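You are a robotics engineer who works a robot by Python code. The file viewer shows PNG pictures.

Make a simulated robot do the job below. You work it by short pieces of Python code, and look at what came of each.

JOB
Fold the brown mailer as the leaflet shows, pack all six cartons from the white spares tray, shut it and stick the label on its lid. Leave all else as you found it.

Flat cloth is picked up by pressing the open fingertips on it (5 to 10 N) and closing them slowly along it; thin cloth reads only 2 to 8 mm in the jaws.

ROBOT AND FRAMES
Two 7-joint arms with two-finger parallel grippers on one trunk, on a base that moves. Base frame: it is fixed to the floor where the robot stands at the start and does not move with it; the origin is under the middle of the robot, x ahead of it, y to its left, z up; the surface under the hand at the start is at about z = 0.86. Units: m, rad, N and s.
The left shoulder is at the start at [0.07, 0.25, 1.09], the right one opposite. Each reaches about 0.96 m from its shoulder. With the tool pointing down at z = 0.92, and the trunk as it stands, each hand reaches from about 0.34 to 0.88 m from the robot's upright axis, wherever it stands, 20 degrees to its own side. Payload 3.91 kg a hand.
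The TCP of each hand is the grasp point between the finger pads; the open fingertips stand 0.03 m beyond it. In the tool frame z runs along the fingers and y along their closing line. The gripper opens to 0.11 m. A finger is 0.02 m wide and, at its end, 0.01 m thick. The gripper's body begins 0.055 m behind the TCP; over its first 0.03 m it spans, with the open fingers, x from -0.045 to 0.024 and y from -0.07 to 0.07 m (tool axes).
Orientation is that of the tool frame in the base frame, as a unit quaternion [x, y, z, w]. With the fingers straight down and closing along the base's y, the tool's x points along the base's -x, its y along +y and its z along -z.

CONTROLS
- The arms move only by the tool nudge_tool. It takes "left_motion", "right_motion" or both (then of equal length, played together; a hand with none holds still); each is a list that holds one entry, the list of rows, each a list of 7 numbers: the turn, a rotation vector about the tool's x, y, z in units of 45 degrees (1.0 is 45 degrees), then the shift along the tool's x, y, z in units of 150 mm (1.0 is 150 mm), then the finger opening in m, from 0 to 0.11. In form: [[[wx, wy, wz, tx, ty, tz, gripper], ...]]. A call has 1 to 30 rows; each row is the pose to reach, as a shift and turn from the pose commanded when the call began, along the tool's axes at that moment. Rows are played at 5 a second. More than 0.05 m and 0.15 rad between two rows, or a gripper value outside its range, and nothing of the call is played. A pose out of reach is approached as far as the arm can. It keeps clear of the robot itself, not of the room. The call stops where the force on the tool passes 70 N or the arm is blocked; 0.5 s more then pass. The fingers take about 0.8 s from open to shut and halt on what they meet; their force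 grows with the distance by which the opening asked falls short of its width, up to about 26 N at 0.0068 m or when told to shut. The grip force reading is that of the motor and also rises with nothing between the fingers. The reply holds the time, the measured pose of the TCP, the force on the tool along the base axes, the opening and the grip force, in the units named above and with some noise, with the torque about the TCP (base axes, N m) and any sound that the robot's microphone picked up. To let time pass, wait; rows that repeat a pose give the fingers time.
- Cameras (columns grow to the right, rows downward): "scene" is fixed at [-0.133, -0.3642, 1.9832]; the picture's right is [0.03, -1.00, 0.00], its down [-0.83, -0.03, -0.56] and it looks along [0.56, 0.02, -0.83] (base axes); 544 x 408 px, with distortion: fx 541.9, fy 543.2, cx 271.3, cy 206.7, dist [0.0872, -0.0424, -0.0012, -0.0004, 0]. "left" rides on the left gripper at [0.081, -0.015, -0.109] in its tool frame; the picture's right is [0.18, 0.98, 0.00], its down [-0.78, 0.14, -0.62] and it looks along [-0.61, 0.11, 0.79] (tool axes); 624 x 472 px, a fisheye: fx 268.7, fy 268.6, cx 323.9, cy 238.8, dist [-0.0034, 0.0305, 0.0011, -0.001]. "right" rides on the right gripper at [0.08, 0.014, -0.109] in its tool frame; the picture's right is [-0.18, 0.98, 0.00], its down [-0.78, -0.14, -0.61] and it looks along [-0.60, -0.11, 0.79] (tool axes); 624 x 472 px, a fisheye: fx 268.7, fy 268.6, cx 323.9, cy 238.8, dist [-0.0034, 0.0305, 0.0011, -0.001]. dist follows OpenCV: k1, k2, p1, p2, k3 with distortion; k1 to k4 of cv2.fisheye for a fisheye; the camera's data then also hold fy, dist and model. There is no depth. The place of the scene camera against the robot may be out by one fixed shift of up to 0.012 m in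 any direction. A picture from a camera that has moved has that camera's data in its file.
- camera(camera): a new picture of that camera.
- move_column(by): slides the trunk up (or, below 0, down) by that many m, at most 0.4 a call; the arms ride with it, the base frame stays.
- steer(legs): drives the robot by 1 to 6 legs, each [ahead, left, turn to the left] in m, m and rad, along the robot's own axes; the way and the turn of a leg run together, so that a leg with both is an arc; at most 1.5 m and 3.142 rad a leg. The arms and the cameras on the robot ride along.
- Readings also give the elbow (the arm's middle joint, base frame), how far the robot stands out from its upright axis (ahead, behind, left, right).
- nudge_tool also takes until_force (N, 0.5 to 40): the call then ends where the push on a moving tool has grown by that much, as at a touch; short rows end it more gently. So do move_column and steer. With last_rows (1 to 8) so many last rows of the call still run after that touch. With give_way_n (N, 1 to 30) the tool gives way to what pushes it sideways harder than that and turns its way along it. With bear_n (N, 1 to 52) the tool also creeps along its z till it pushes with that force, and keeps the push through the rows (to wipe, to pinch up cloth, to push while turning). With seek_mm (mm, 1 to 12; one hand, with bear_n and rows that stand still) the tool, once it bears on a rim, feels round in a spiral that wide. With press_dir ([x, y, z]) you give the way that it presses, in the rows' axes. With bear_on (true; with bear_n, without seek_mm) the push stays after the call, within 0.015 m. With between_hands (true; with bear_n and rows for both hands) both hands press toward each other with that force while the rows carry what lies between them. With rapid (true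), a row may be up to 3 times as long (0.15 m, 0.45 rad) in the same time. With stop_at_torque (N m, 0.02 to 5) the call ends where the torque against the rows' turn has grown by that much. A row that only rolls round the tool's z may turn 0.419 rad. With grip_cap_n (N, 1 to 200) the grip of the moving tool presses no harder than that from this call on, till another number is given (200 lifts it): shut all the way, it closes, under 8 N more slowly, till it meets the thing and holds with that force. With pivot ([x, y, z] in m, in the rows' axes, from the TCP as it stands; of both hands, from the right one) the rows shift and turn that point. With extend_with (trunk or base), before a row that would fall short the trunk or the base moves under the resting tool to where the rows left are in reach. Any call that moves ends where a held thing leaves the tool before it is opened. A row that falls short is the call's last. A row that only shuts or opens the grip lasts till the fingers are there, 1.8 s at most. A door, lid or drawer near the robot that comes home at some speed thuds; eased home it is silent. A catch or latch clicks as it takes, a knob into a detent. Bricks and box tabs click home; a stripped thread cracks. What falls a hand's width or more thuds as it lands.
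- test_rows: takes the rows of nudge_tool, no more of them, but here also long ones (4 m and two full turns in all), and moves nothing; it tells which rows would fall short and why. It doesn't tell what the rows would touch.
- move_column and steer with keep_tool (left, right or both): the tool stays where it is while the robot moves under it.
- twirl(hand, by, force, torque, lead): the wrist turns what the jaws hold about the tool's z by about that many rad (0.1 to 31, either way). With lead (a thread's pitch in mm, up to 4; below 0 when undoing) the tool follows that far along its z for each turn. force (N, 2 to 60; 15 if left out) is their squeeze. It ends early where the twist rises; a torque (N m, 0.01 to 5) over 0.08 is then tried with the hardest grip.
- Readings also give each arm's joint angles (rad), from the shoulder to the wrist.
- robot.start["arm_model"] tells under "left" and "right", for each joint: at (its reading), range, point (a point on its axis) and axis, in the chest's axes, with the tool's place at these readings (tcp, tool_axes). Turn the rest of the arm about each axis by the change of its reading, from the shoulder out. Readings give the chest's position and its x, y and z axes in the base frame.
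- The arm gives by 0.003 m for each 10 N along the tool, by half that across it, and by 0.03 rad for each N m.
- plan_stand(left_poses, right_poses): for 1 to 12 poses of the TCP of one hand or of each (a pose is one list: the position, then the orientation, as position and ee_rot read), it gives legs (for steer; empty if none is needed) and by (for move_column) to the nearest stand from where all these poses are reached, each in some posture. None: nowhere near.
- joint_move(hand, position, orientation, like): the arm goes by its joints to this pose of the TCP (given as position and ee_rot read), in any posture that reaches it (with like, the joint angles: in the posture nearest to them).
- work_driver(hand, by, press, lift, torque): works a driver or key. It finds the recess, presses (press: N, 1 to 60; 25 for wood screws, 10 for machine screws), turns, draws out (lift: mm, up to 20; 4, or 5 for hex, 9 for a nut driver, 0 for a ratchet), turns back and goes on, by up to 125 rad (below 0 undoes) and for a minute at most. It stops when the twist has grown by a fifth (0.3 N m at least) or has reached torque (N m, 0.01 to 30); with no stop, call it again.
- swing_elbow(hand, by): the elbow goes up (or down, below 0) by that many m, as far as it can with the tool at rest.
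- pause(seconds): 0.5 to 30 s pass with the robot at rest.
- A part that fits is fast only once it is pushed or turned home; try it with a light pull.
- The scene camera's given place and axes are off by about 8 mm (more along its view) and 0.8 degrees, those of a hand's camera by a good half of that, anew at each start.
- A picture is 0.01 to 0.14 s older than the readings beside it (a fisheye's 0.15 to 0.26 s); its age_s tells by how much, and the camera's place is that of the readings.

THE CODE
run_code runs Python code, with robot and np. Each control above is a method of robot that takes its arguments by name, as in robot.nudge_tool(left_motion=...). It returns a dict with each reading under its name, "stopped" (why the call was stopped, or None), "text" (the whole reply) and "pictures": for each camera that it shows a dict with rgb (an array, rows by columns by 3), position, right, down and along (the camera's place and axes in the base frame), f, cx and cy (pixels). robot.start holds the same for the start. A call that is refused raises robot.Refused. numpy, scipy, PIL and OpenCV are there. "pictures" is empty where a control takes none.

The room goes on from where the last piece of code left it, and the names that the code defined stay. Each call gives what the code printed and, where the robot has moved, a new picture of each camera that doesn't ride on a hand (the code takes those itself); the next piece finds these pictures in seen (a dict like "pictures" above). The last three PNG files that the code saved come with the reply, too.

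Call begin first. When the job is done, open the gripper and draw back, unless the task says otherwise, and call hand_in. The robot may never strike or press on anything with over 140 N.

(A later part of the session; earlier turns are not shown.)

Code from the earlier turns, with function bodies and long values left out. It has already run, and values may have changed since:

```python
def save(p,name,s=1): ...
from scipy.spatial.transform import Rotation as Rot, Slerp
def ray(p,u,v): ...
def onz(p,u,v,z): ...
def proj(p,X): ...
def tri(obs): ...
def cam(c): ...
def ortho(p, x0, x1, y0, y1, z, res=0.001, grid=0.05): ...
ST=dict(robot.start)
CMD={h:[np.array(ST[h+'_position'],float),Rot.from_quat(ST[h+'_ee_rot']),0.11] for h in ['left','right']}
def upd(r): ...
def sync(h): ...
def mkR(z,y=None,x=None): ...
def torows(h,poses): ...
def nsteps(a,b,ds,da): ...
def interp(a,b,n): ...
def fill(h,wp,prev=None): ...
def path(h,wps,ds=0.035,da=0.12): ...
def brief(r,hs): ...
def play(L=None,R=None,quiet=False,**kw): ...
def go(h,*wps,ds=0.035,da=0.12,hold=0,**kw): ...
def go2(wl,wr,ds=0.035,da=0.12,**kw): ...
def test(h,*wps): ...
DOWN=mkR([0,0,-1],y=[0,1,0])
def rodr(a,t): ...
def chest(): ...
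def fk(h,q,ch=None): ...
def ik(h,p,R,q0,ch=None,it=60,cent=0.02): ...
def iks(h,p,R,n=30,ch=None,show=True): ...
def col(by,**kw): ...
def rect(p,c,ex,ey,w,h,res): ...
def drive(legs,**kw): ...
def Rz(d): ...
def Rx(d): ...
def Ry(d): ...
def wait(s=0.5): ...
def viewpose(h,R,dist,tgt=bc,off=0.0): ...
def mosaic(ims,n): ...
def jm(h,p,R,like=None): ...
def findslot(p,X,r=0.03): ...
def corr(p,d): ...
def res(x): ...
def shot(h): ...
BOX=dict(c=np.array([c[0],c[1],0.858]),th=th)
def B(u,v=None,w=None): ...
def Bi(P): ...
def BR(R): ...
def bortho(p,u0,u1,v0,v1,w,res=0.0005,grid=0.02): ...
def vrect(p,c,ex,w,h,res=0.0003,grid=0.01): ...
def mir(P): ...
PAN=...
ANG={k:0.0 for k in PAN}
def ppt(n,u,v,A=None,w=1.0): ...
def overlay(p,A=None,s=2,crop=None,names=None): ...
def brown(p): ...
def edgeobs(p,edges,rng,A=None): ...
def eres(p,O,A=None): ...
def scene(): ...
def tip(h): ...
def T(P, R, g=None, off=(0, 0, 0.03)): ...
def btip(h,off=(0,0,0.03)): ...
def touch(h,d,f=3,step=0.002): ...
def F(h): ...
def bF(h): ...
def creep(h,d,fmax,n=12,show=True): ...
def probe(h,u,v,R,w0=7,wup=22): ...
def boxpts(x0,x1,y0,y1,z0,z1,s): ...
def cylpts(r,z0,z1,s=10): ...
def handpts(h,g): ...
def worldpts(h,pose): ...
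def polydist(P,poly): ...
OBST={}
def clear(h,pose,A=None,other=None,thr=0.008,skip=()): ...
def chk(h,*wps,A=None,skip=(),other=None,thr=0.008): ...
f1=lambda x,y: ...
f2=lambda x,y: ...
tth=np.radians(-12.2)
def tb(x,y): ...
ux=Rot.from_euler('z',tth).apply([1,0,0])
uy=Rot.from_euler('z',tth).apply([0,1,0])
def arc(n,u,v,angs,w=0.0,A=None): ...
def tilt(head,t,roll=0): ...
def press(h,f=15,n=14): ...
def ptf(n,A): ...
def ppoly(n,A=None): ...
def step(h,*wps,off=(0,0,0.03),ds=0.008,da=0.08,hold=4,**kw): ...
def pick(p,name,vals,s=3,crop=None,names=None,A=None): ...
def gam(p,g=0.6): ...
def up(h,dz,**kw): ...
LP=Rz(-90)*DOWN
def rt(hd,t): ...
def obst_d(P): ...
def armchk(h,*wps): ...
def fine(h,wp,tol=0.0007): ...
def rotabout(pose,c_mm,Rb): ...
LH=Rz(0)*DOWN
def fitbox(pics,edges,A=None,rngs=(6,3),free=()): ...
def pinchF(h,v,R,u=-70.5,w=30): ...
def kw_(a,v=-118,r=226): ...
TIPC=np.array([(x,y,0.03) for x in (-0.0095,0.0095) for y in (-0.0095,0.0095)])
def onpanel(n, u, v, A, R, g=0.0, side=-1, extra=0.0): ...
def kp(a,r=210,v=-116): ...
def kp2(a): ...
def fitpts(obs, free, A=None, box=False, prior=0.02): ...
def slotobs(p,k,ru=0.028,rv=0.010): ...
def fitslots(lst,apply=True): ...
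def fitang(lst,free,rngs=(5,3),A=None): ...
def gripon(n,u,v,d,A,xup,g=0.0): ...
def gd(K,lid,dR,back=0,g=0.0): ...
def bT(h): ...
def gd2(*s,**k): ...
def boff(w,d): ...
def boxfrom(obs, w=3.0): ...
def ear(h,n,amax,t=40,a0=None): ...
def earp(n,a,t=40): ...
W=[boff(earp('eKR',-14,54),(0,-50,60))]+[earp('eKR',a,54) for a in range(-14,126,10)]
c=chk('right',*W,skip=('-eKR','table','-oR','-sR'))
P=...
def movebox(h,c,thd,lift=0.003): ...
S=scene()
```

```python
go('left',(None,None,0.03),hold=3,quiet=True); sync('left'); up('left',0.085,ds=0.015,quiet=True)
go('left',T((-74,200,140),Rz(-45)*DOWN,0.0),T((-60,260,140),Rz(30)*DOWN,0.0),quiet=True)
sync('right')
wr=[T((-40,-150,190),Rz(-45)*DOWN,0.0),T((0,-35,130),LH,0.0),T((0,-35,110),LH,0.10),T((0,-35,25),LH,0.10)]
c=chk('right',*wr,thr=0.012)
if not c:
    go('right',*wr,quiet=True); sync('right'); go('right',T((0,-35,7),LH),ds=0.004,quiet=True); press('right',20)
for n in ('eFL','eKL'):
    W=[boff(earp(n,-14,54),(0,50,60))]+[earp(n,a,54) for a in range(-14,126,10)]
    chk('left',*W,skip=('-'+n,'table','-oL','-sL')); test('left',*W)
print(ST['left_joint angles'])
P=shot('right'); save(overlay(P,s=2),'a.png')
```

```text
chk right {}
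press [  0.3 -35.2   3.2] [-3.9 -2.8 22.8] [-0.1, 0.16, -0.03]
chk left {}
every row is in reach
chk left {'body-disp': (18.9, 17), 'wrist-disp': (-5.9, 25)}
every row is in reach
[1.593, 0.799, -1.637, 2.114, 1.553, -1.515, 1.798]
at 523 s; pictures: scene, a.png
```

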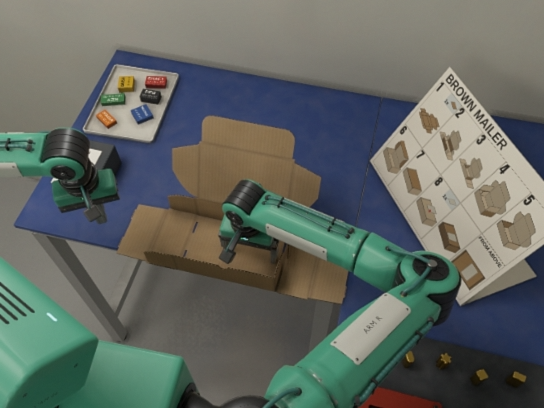

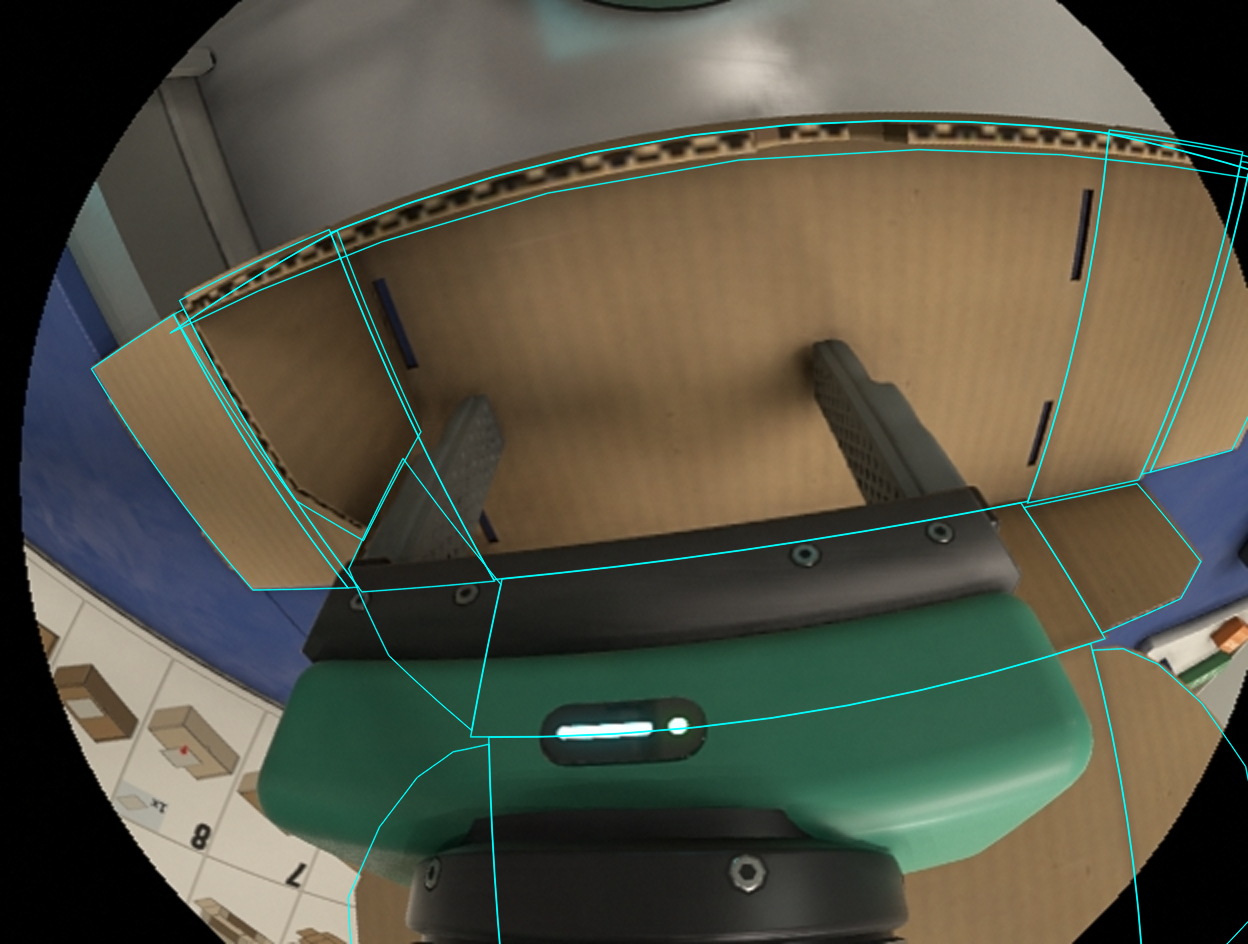

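```python
ANG['F']=88.5
go('left',T((-90,235,100),rt(-75,48),0.0),quiet=True)
P=shot('left'); save(overlay(P,s=2),'c.png')
ear('left','eFL',123,t=48)
ANG['eFL']=84
sync('left'); go('left',T((-20,215,90),rt(-90,48)),quiet=True)
for t in (44,47,50):
    print(t); W=[boff(earp('eKL',-14,t),(0,50,60))]+[earp('eKL',a,t) for a in range(-14,126,10)]
    chk('left',*W,skip=('-eKL','table','-oL','-sL'),thr=0.015)
P=shot('left'); save(overlay(P,s=2),'a.png')
```

```text
chk left {}
l [-87.2 170.9  13.3] [ 0.3  0.4 -0.3] | other [  0.5 -35.2   3.2] [-2.9 -3.8 22.4] 
l [-79.3 172.5  14.4] [-0.7  0.1  1.1] | other [  0.5 -35.2   3.2] [-3.  -3.  21.3] 
l [-72.6 171.7  13.5] [ 0.4 -0.8  0.6] | other [  0.5 -35.2   3.2] [-3.1 -2.9 21.5] 
l [-66.4 171.7  13.8] [-1.3  1.1 -1.8] | other [  0.5 -35.2   3.2] [-3.1 -3.2 21.7] 
l [-59.1 169.1  15.7] [-0.4 -0.4 -0.2] | other [  0.5 -35.2   3.2] [-3.1 -3.2 22.1] 
l [-32.3 153.6  22.2] [-0.9  0.5 -0.1] | other [  0.5 -35.2   3.2] [-2.7 -2.5 21.7] 
l [-21.4 125.1  24. ] [-0.4  0.4  0.2] | other [  0.5 -35.2   3.2] [-2.6 -3.  22.5] 
l [-25.6 101.4  25.2] [-0.7  1.5  0. ] | other [  0.6 -35.1   3.2] [-2.5 -2.5 22.1] 
l [-25.5  96.5  24.8] [ 0.   1.7 -0.1] | other [  0.6 -35.1   3.2] [-3.3 -2.1 22.3] 
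l [-30.2 149.4  23.1] [-1.2  0.3  0.9] | other [  0.6 -35.1   3.2] [-2.2 -2.5 22.5] 
44
chk left {'cam-dL': (3.4, 17), 'fp-iL': (11.6, 20), 'fm-iL': (13.5, 20), 'fp-eFL': (13.0, 29), 'body-dL': (3.4, 30), 'fp-base': (14.4, 30), 'fm-base': (14.4, 30)}
47
chk left {'cam-dL': (11.6, 17), 'wrist-disp': (15.2, 20), 'fp-iL': (11.6, 20), 'fm-iL': (13.4, 20), 'fp-eFL': (13.2, 29), 'body-dL': (3.8, 30), 'fp-base': (14.1, 29), 'fm-base': (14.1, 29)}
50
chk left {'wrist-disp': (6.0, 19), 'fp-iL': (11.6, 20), 'fm-iL': (13.3, 20), 'fp-eFL': (13.4, 29), 'fp-base': (13.7, 29), 'fm-base': (13.7, 29), 'body-dL': (4.3, 30)}
at 546 s; pictures: scene, c.png, a.png
```

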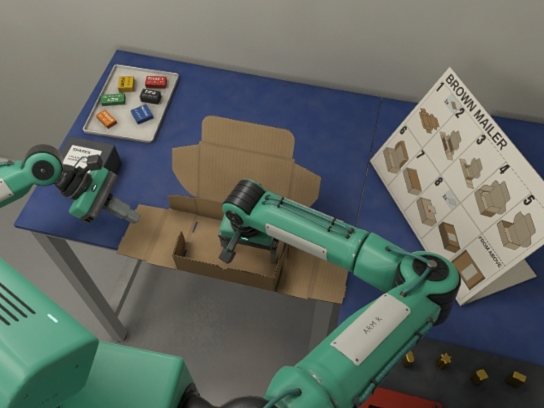

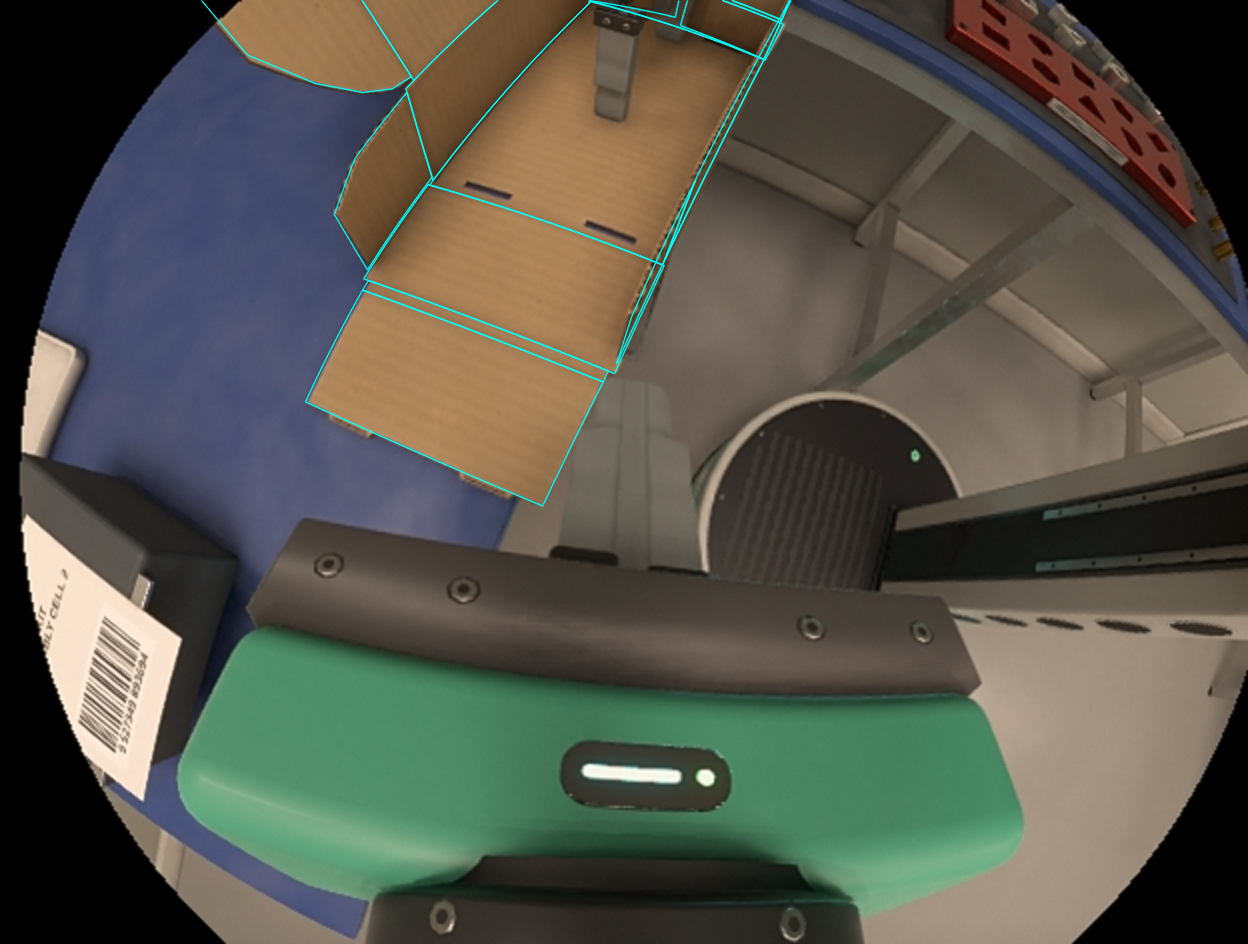

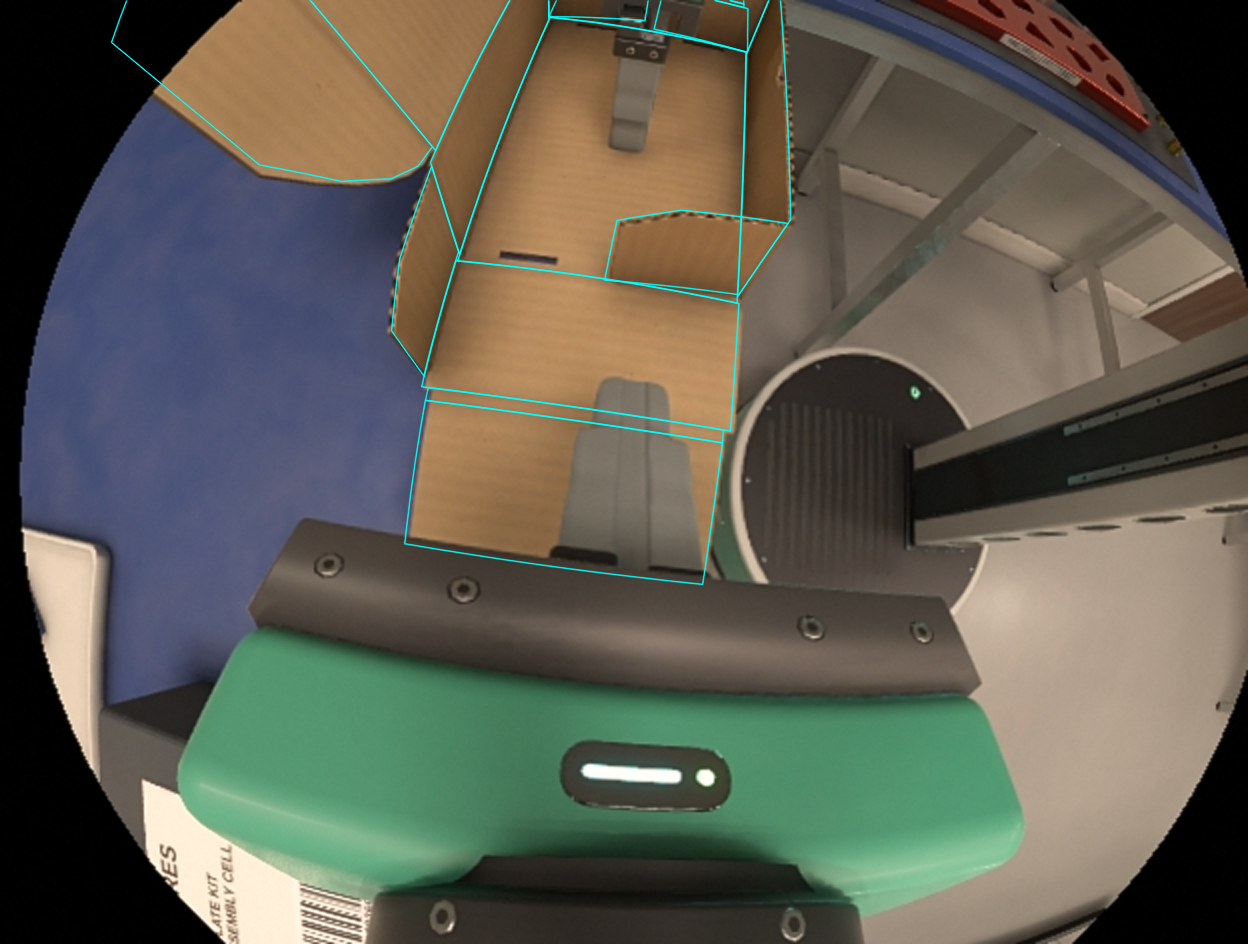

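```python
W=[boff(earp('eKL',-14,47),(0,50,60))]+[earp('eKL',a,47) for a in range(-14,126,10)]
armchk('left',*W); r=test('left',*W)
ear('left','eKL',123,t=47)
ANG['eKL']=83
sync('left'); go('left',T((0,215,90),rt(-90,46)),quiet=True)
S=scene(); P=shot('left'); save(overlay(P,s=2),'a.png'); save(overlay(S,s=4,crop=(80,90,380,330)),'b.png')
```

```text
arm left {'disp': 0.024} [ 0.82  0.56 -1.05  1.69  1.52 -1.07  2.34]
every row is in reach
chk left {'wrist-disp': (19.9, 17)}
l [ 87.7 170.   14.4] [-0.2  0.8  0.6] | other [  0.3 -35.2   3.1] [-3.4 -2.4 21.9] 
l [ 79.1 171.2  14.5] [ 0.8  0.3 -0.4] | other [  0.3 -35.2   3.1] [-2.3 -2.4 22.5] 
l [ 72.3 172.6  13.9] [ 1.3 -0.8  0. ] | other [  0.3 -35.2   3.1] [-2.7 -2.2 22. ] 
l [ 65.5 170.6  14.6] [ 0.1  0.5 -0.4] | other [  0.3 -35.2   3.1] [-2.9 -1.6 22.7] 
l [ 57.9 169.7  15. ] [ 1.9  0.  -0.1] | other [  0.3 -35.2   3.1] [-2.5 -1.6 21.8] 
l [ 32.  153.7  22.1] [ 1.4  1.1 -0.7] | other [  0.3 -35.2   3.1] [-2.7 -2.7 22.7] 
l [ 22.4 124.1  25.8] [0.1 0.5 0.5] | other [  0.4 -35.2   3.1] [-2.3 -1.4 21.9] 
l [ 24.1 100.3  24.6] [-0.6 -0.1  0.2] | other [  0.4 -35.2   3.1] [-2.2 -1.7 21.8] 
l [26.5 95.3 25.8] [0.2 1.  1.4] | other [  0.4 -35.2   3.1] [-2.9 -2.1 21.9] 
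l [ 29.6 150.   22.2] [ 0.7 -0.1  0.1] | other [  0.5 -35.2   3.1] [-2.8 -1.5 22. ]
at 568 s; pictures: scene, a.png, b.png
```

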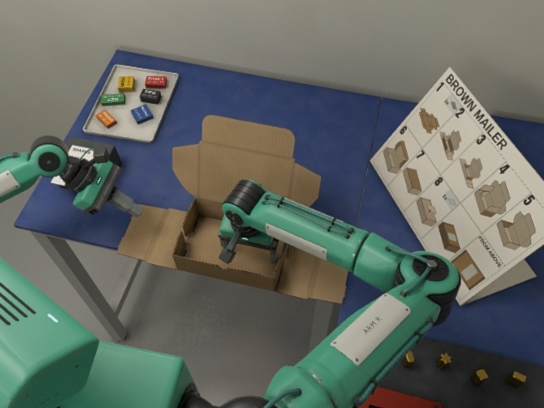

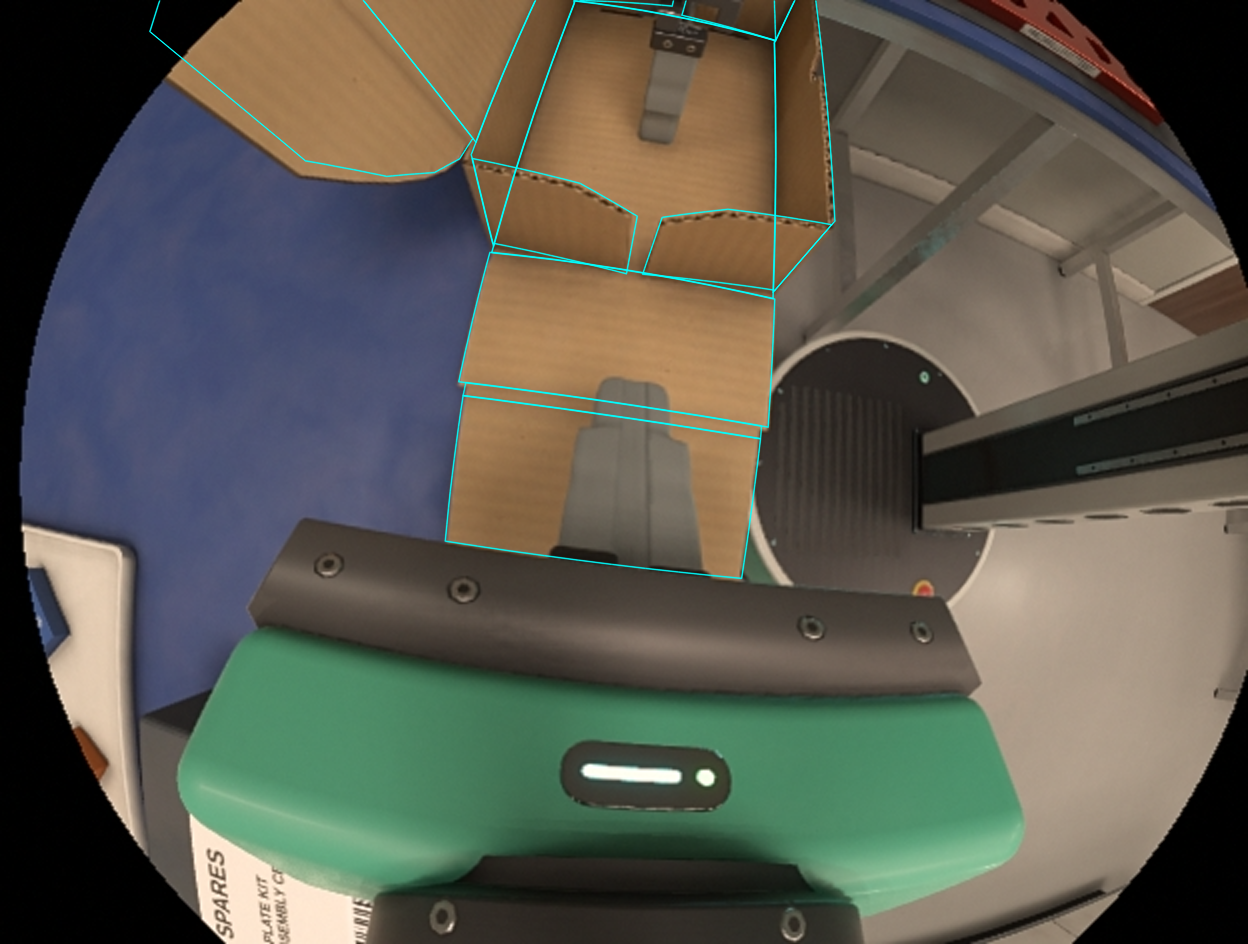

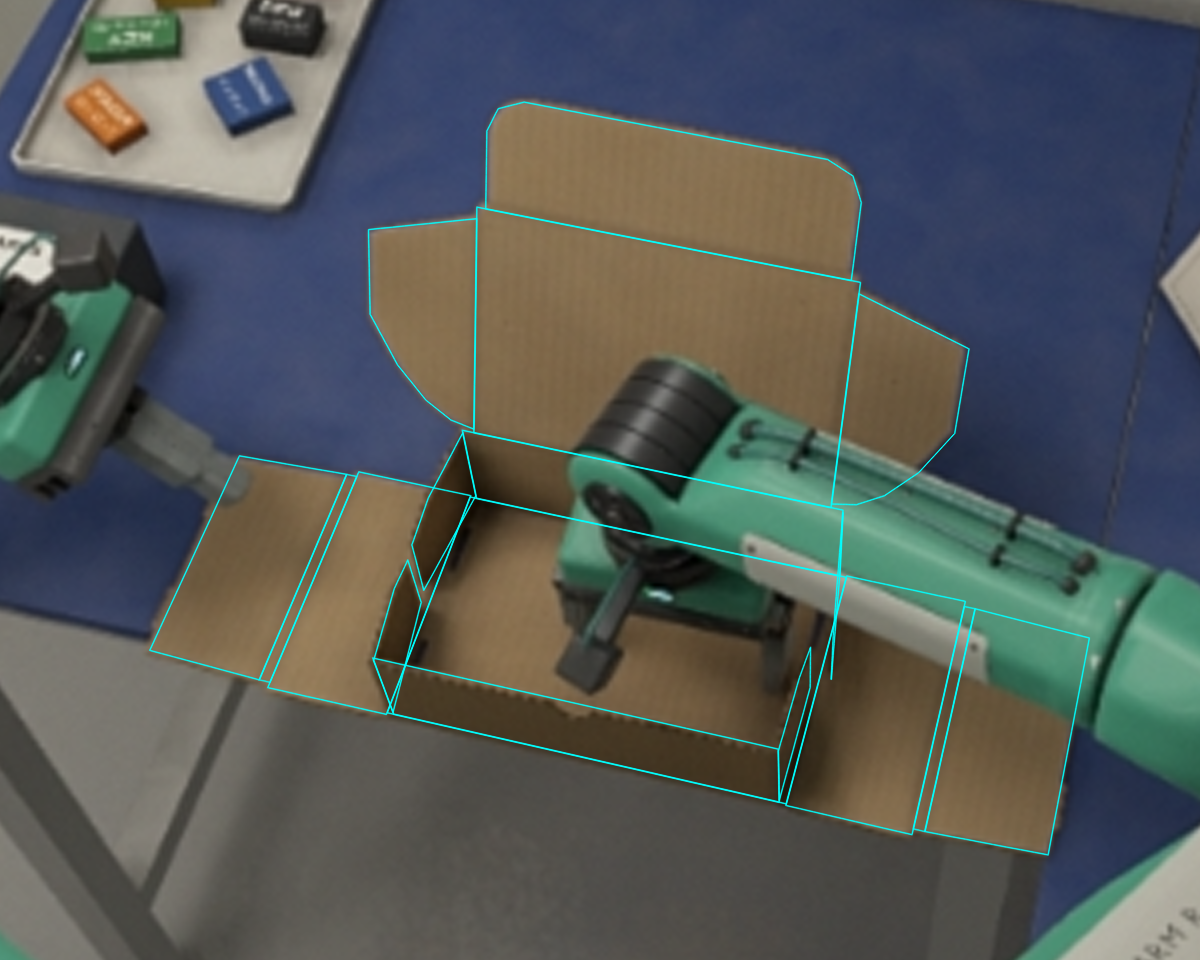

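```python
ANG.update(K=87.5,F=88.5)
go('left',T((-110,220,110),rt(-80,35)),quiet=True)
P=shot('left')
save(bortho(P,-0.12,0.1,0.1,0.36,0.0,0.0004,0.01),'a.png')
def corner(P,R,d=(1,0,0.3),g=0.0):
    C=R.apply(TIPC); i=np.argmax(C@np.array(d)); return T(P,R,g,TIPC[i])
def sidepath(sg,ue=-64.5):
    n='oL' if sg>0 else 'oR'; R0_=tilt(-20*sg,45)
    A=[T((-125,190*sg,70),R0_,0.0),corner((-90,182*sg,-13),R0_),corner((ue,182*sg,-13),R0_),corner((ue,182*sg,0),R0_)]
    Bq=[]
    for a in (8,16,25,35,45,55,65,75,81,86):
        R=tilt(-sg*np.interp(a,[10,60],[20,55]),45)
        Bq.append(onpanel(n,np.interp(a,[0,10,60],[-72,-69,-48]),175*sg,{**ANG,n:a},R))
    return A,Bq
A_,B_=sidepath(1)
W=[T((-120,230,130),Rz(0)*DOWN)]+A_+B_
chk('left',*W,skip=('fp-oL','fm-oL','-sL','fp-iL','fm-iL')); test('left',*W)
for w,a in zip(B_,(8,16,25,35,45,55,65,75,81,86)): print(a,clear('left',w,{**ANG,'oL':a},thr=0.004))
```

```text
chk left {'fp-table': (1.9, 44), 'fm-table': (5.3, 44), 'fm-eFL': (5.3, 60)}
left hand would fall short: row 2 (row 2: joint 4 at its end (1 is at the shoulder); short by 0.028 m and 0.332 rad; another posture of the arm reaches the last pose; with extend_with the robot looks for a place from which the rows are in reach)
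8 {'fp-oL': np.float64(-1.5), 'fp-sL': np.float64(-0.4), 'fp-table': np.float64(3.2), 'fm-oL': np.float64(-1.4)}
16 {'fp-oL': np.float64(-1.4), 'fp-sL': np.float64(-1.3), 'fp-iL': np.float64(1.2), 'fm-oL': np.float64(-1.4)}
25 {'fp-oL': np.float64(-1.5), 'fp-sL': np.float64(-1.5), 'fp-iL': np.float64(-1.1), 'fm-oL': np.float64(-1.5), 'fm-sL': np.float64(-0.0)}
35 {'fp-oL': np.float64(-1.3), 'fp-sL': np.float64(-1.5), 'fp-iL': np.float64(-1.5), 'fm-oL': np.float64(-1.5), 'fm-sL': np.float64(-1.2), 'fm-iL': np.float64(-0.7), 'body-iL': np.float64(3.6)}
45 {'fp-oL': np.float64(2.3), 'fp-sL': np.float64(1.1), 'fp-iL': np.float64(-1.4), 'fm-oL': np.float64(-1.5), 'fm-sL': np.float64(-1.5), 'fm-iL': np.float64(-1.4), 'body-iL': np.float64(0.2)}
55 {'fm-oL': np.float64(-0.7), 'fm-sL': np.float64(0.1), 'fm-iL': np.float64(-1.4), 'body-iL': np.float64(-0.9)}
65 {'fm-oL': np.float64(-0.7), 'fm-sL': np.float64(2.4), 'fm-iL': np.float64(3.6), 'body-iL': np.float64(1.6)}
75 {'fm-oL': np.float64(-0.6), 'fm-sL': np.float64(3.3)}
81 {'fm-oL': np.float64(-0.6), 'fm-sL': np.float64(3.5)}
86 {'fm-oL': np.float64(-0.6), 'fm-sL': np.float64(3.4)}
at 569 s; pictures: scene, a.png
```

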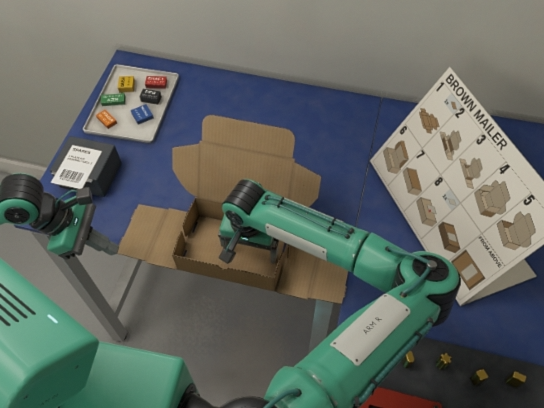

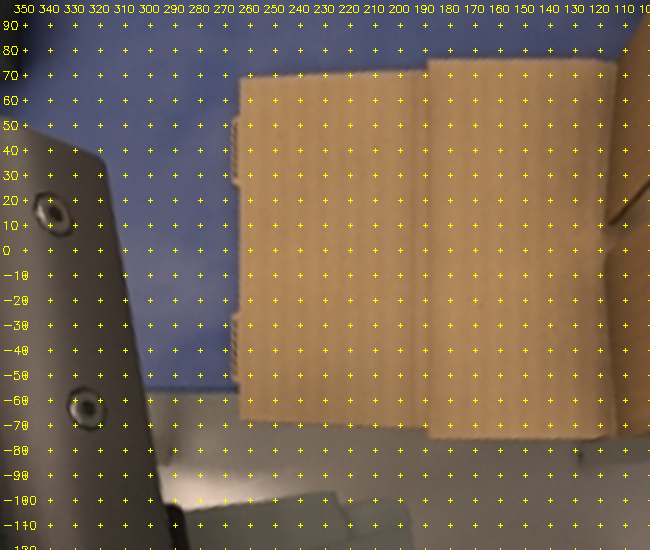

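```python
OBST['table']=(OBST['table'][0]+ux*0.003,)+OBST['table'][1:]
def support(h,n,u,v,A,R,g=0.0,group=None,side=-1,extra=0.0):
    # tip centre over flat (u,v) of panel n; hand shifted along the normal till it just touches the (coplanar) panels of group
    Rm,t=ptf(n,A); H=np.vstack(list(handpts(h,g).values()))-[0,0,0.03]
    q=R.apply(H)@Rm+np.array([u/1000,v/1000,0]); m=np.zeros(len(q),bool); qq=q.copy(); qq[:,2]=0.0015
    for k in (group or [n]): m|=polydist(qq,PAN[k][3])<-0.00149
    z=(-q[m,2].max()+extra/1000) if side<0 else (0.003-q[m,2].min()-extra/1000)
    return T((Rm@np.array([u/1000,v/1000,z])+t)*1000,R,g)
AS=(14,22,30,40,50,60,70,78,86)
def sidepath(h,sg,ue=-61.5):
    s='L' if sg>0 else 'R'; n='o'+s; R0_=tilt(-5*sg,45)
    A=[T((-105,190*sg,45),R0_,0.0),corner((-88,184*sg,-16),R0_),corner((ue,184*sg,-16),R0_),corner((ue,184*sg,-8),R0_)]
    Bq=[support(h,n,np.interp(a,[14,50,86],[-67,-63,-55]),np.interp(a,[14,60],[172,170])*sg,{**ANG,n:a},tilt(-sg*np.interp(a,[40,86],[5,35]),45),group=[n,'s'+s,'i'+s]) for a in AS]
    return A,Bq
A_,B_=sidepath('left',1)
for w in B_: print(np.round(Bi(w[0]+w[1].apply([0,0,0.03]))*1000,1),end=' ')
W=[T((-100,230,110),Rz(0)*DOWN)]+A_+B_
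chk('left',*W,skip=('fp-oL','fm-oL','-sL','fp-iL','fm-iL')); r=test('left',*W)
if 'every row' in r['text']:
    sync('left'); go('left',*W[:2],quiet=True); sync('left'); go('left',W[2],ds=0.015,quiet=True); fine('left',W[2])
    step('left',W[3]); step('left',W[4])
    for w in B_[:4]: step('left',w)
    P=shot('left'); ANG['oL']=40; save(overlay(P,s=2),'a.png')
```

```text
[-67.  176.2  -8.6] [-66.1 177.1  -1.4] [-65.2 177.    6.2] [-64.1 174.3  17. ] [-63.  168.5  28. ] [-60.8 160.2  37.8] [-58.6 149.4  46.1] [-56.8 142.6  50.2] [-55.  134.9  53.4] chk left {'fp-table': (0.0, 43), 'fm-table': (0.9, 43), 'fm-eFL': (5.9, 56)}
every row is in reach
l [-70.  175.3 -22.4] [-0.7 -0.2 -0.3] | other [  0.4 -35.1   3.1] [-1.2 -1.5 21.9] 
l [-71.1 175.6 -13.9] [-0.4  0.4  0.1] | other [  0.4 -35.1   3.1] [-2.  -2.  20.9] 
l [-68.6 175.8  -8. ] [-1.7 -1.4 -1.6] | other [  0.8 -35.    3.1] [-1.  -1.  21.3] 
l [-68.  174.9  -2.5] [-2.  -2.  -2.1] | other [  2.4 -35.    2.7] [-0.5 -0.6 21.2] 
l [-66.7 176.1   5.1] [-2.3 -2.4 -2.9] | other [  2.7 -34.9   2.7] [ 0.5 -0.3 21. ] 
l [-65.4 174.1  16.1] [-1.5 -0.4 -3.3] | other [  2.1 -35.8   2.4] [ 0.4  0.7 21.3]
at 585 s; pictures: scene, a.png
```

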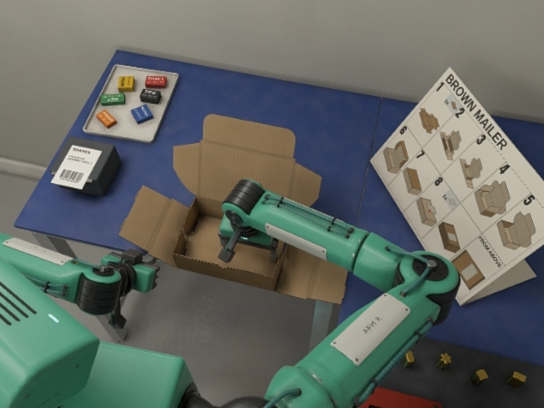

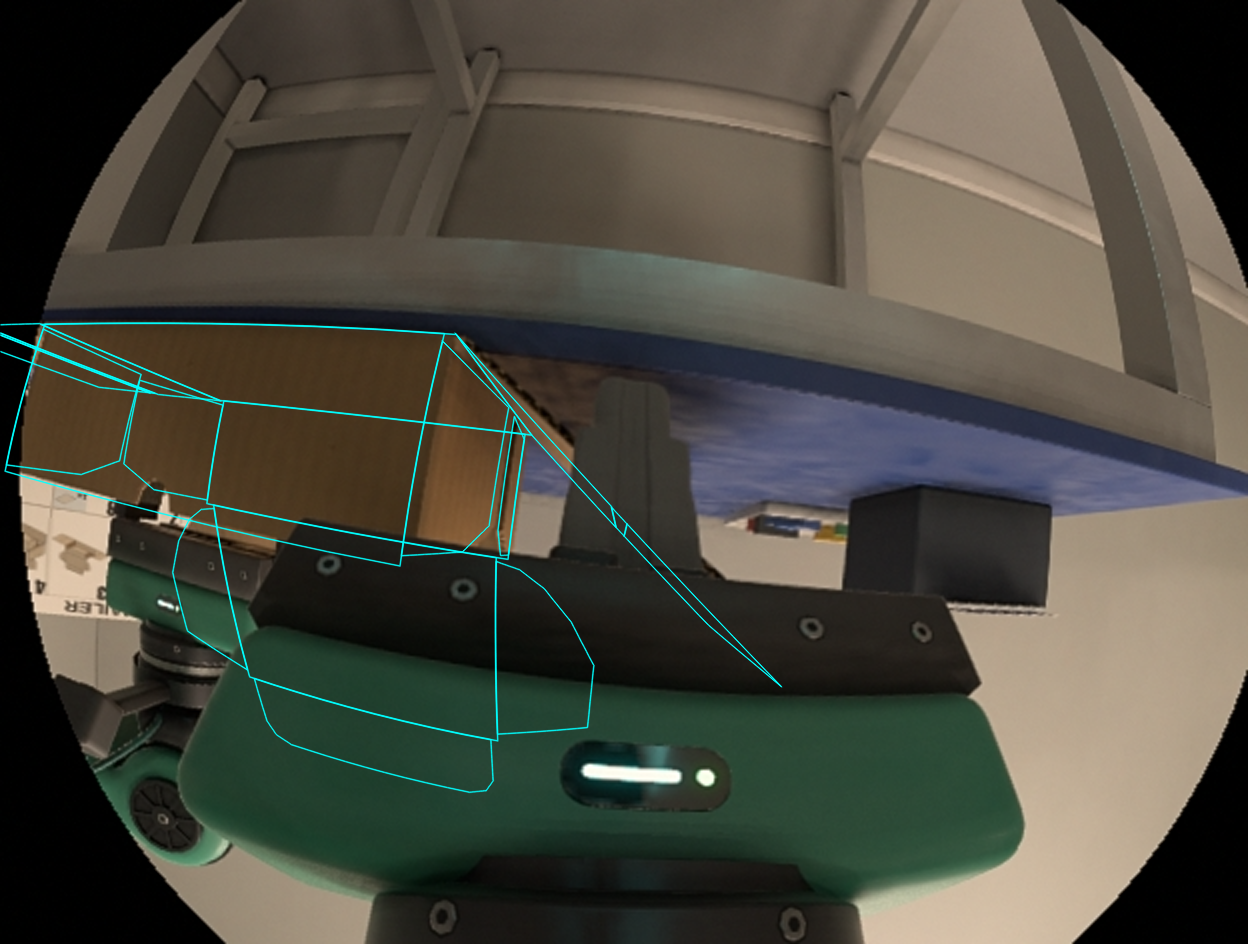

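```python
for w in B_[4:]:
    step('left',w)
    if np.linalg.norm(bF('left'))>7: break
S=scene(); ANG['oL']=85; save(overlay(S,s=4,crop=(80,90,380,330)),'b.png')
step('left',boff(B_[-1],(-3,20,-5)),boff(B_[-1],(-25,45,-15)))
go('left',T((-105,200,50),tilt(-35,45)),T((-110,240,130),Rz(-20)*DOWN),quiet=True)
S=scene(); ANG['oL']=52; P=shot('right'); save(overlay(S,s=4,crop=(80,90,380,330)),'c.png'); save(overlay(P,s=2),'a.png')
```

```text
l [-64.5 168.6  28.1] [-1.5 -0.1 -3.6] | other [  2.2 -35.7   2.4] [ 0.5  0.7 21.7] 
l [-61.9 159.6  39.2] [-2.5  1.  -1.3] | other [  2.2 -35.7   2.4] [ 1.5  0.4 20.9] 
l [-59.8 148.5  46.9] [ 0.9  1.5 -2. ] | other [  2.2 -35.7   2.4] [ 0.   0.  22.3] 
l [-56.4 143.3  52. ] [-1.4  1.6 -1.3] | other [  2.1 -35.8   2.4] [ 1.4  0.4 21.3] 
l [-56.9 133.8  54.6] [-0.9  2.4 -1.5] | other [  2.1 -35.8   2.4] [ 1.  -0.1 21.4] 
l [-81.6 178.6  38.4] [0.1 0.7 0. ] | other [  2.1 -35.8   2.4] [ 1.3 -0.  20.8]
at 598 s; pictures: scene, b.png, c.png, a.png
```

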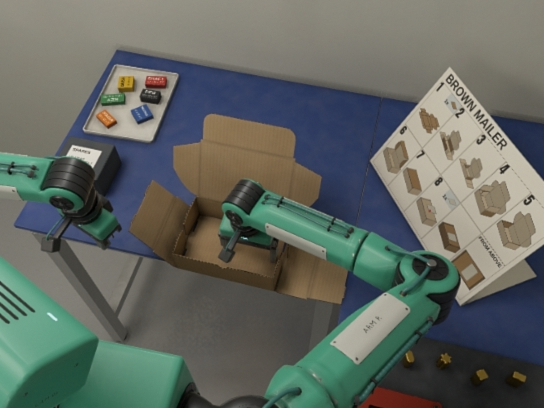

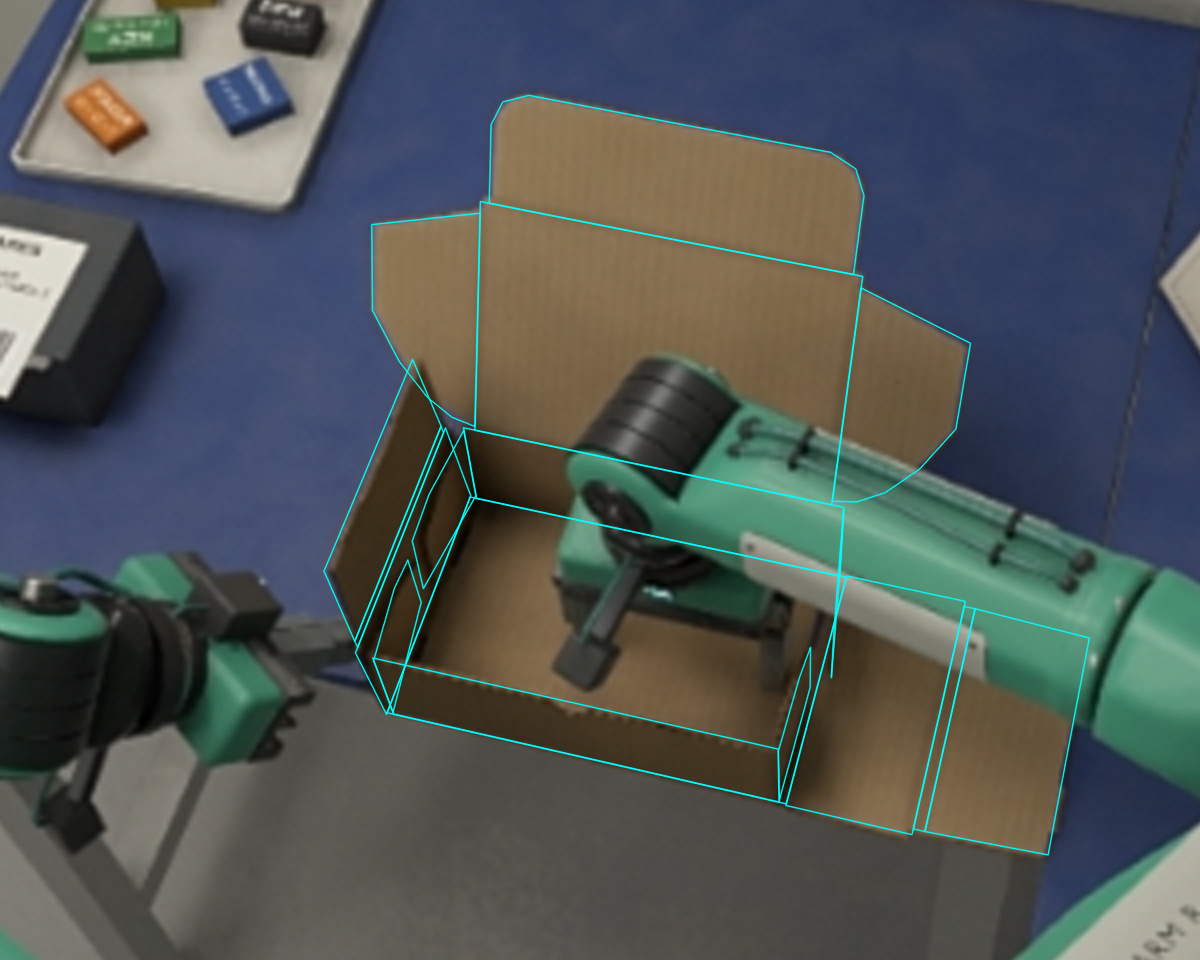

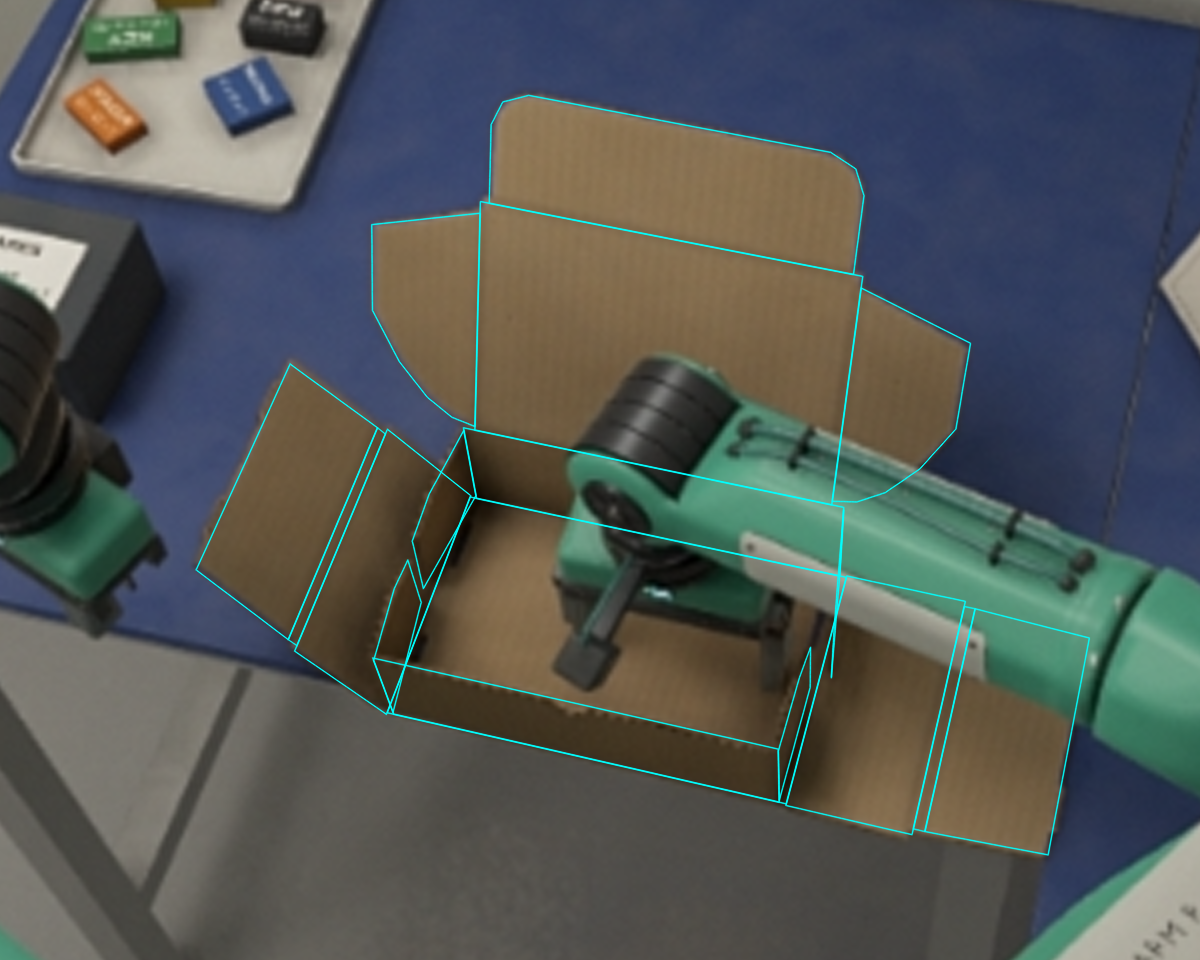

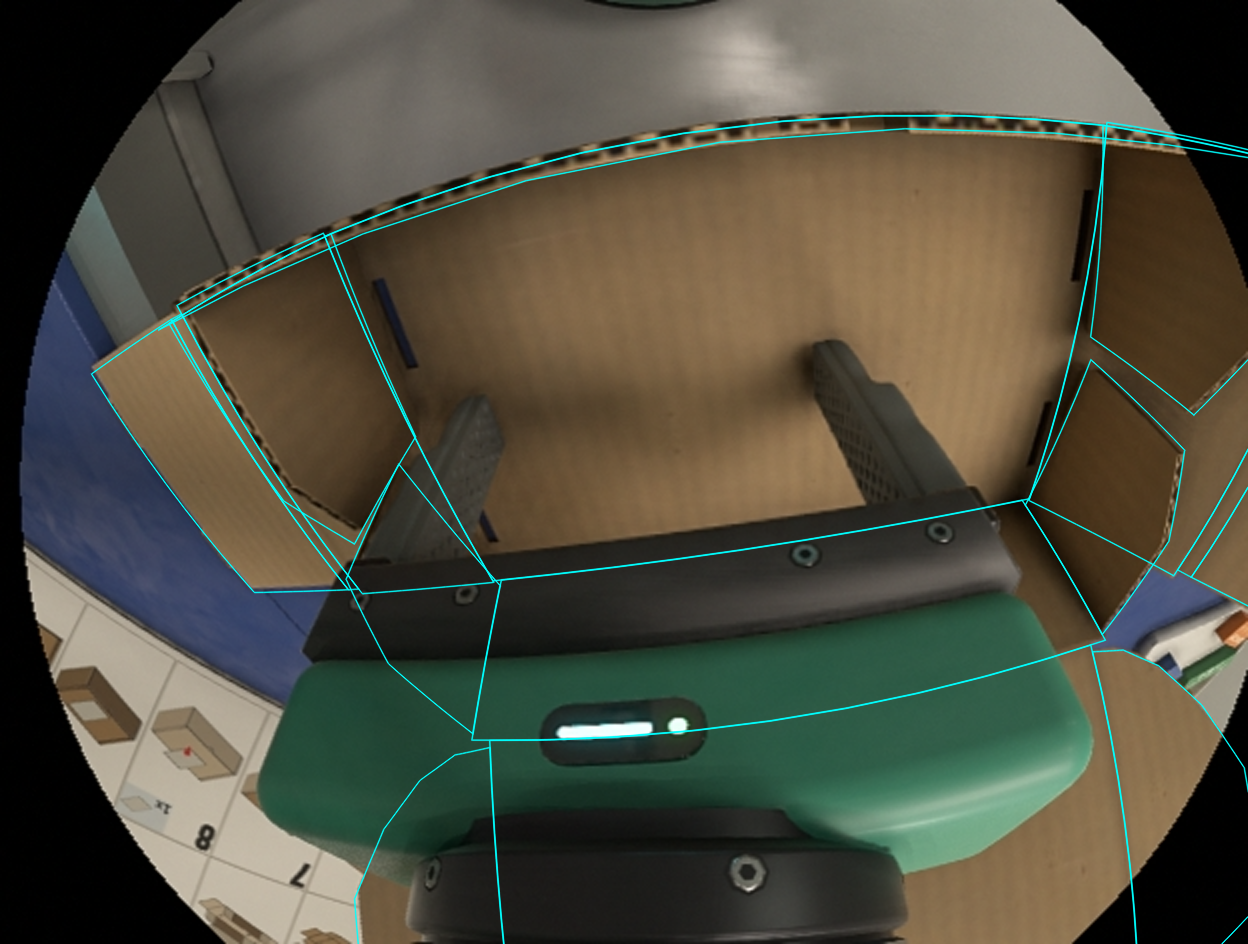

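```python
BOX['c']=B(np.array([0.0013,-0.0004,0])); ANG['oL']=53
ec=np.array([0.34,-0.485,0])
OBST['side']=(ec-ux*0.4-uy*0.4+[0,0,0.81],tth,np.array([0.4,0.4,0.05]))
OBST['pegs']=(ec-ux*0.42-uy*0.25+[0,0,0.89],tth,np.array([0.38,0.2,0.035]))
def unhold(h,w=125):
    up(h,0.014,ds=0.004,quiet=True); sync(h); a=btip(h); go(h,T((a[0],a[1],w),LH),quiet=True)
def hold(h,u,v,f=20,g=0.10,R=None,via=()):
    R=R or LH; sync(h); W=list(via)+[T((u,v,125),R,g),T((u,v,25),R,g)]; c=chk(h,*W,thr=0.008)
    if any(x[0]<4 for x in c.values()): raise Exception('blocked')
    go(h,*W[:-1],quiet=True); sync(h); go(h,W[-1],ds=0.02,quiet=True); sync(h); go(h,T((u,v,7),R,g),ds=0.004,quiet=True); press(h,f)
unhold('right'); go('right',T((-60,-200,130),LH,0.0),T((-100,-220,120),LH,0.0),quiet=True)
hold('left',0,10,via=[T((-100,200,150),LH,0.0),T((-20,40,150),LH,0.0)])
P=shot('right'); save(overlay(P,s=2),'a.png'); save(bortho(P,-0.12,0.1,-0.36,-0.1,0.0,0.0004,0.01),'b.png')
A_,B_=sidepath('right',-1,-62)
B_=[boff(w,(-2,0,0)) if i<3 else w for i,w in enumerate(B_)]
W=A_+B_
chk('right',*W,skip=('fp-oR','fm-oR','-sR','fp-iR','fm-iR')); r=test('right',*W); armchk('right',*W)
```

```text
chk left {}
press [-1.4 11.4  2.8] [ 1.1  4.2 24.2] [0.23, -0.01, 0.0]
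chk right {'fp-table': (1.6, 20), 'fm-table': (0.7, 20), 'fp-eFR': (7.9, 33)}
right hand would fall short: row 1, 2 (row 1: joint 4 at its end (1 is at the shoulder); short by 0.042 m and 0.367 rad; another posture of the arm reaches the last pose; with extend_with the robot looks for a place from which the rows are in reach)
arm right {'pegs': 0.042} [ 0.65  1.29 -1.13  2.4   0.57 -0.79  0.76]
at 617 s; pictures: scene, a.png, b.png
```

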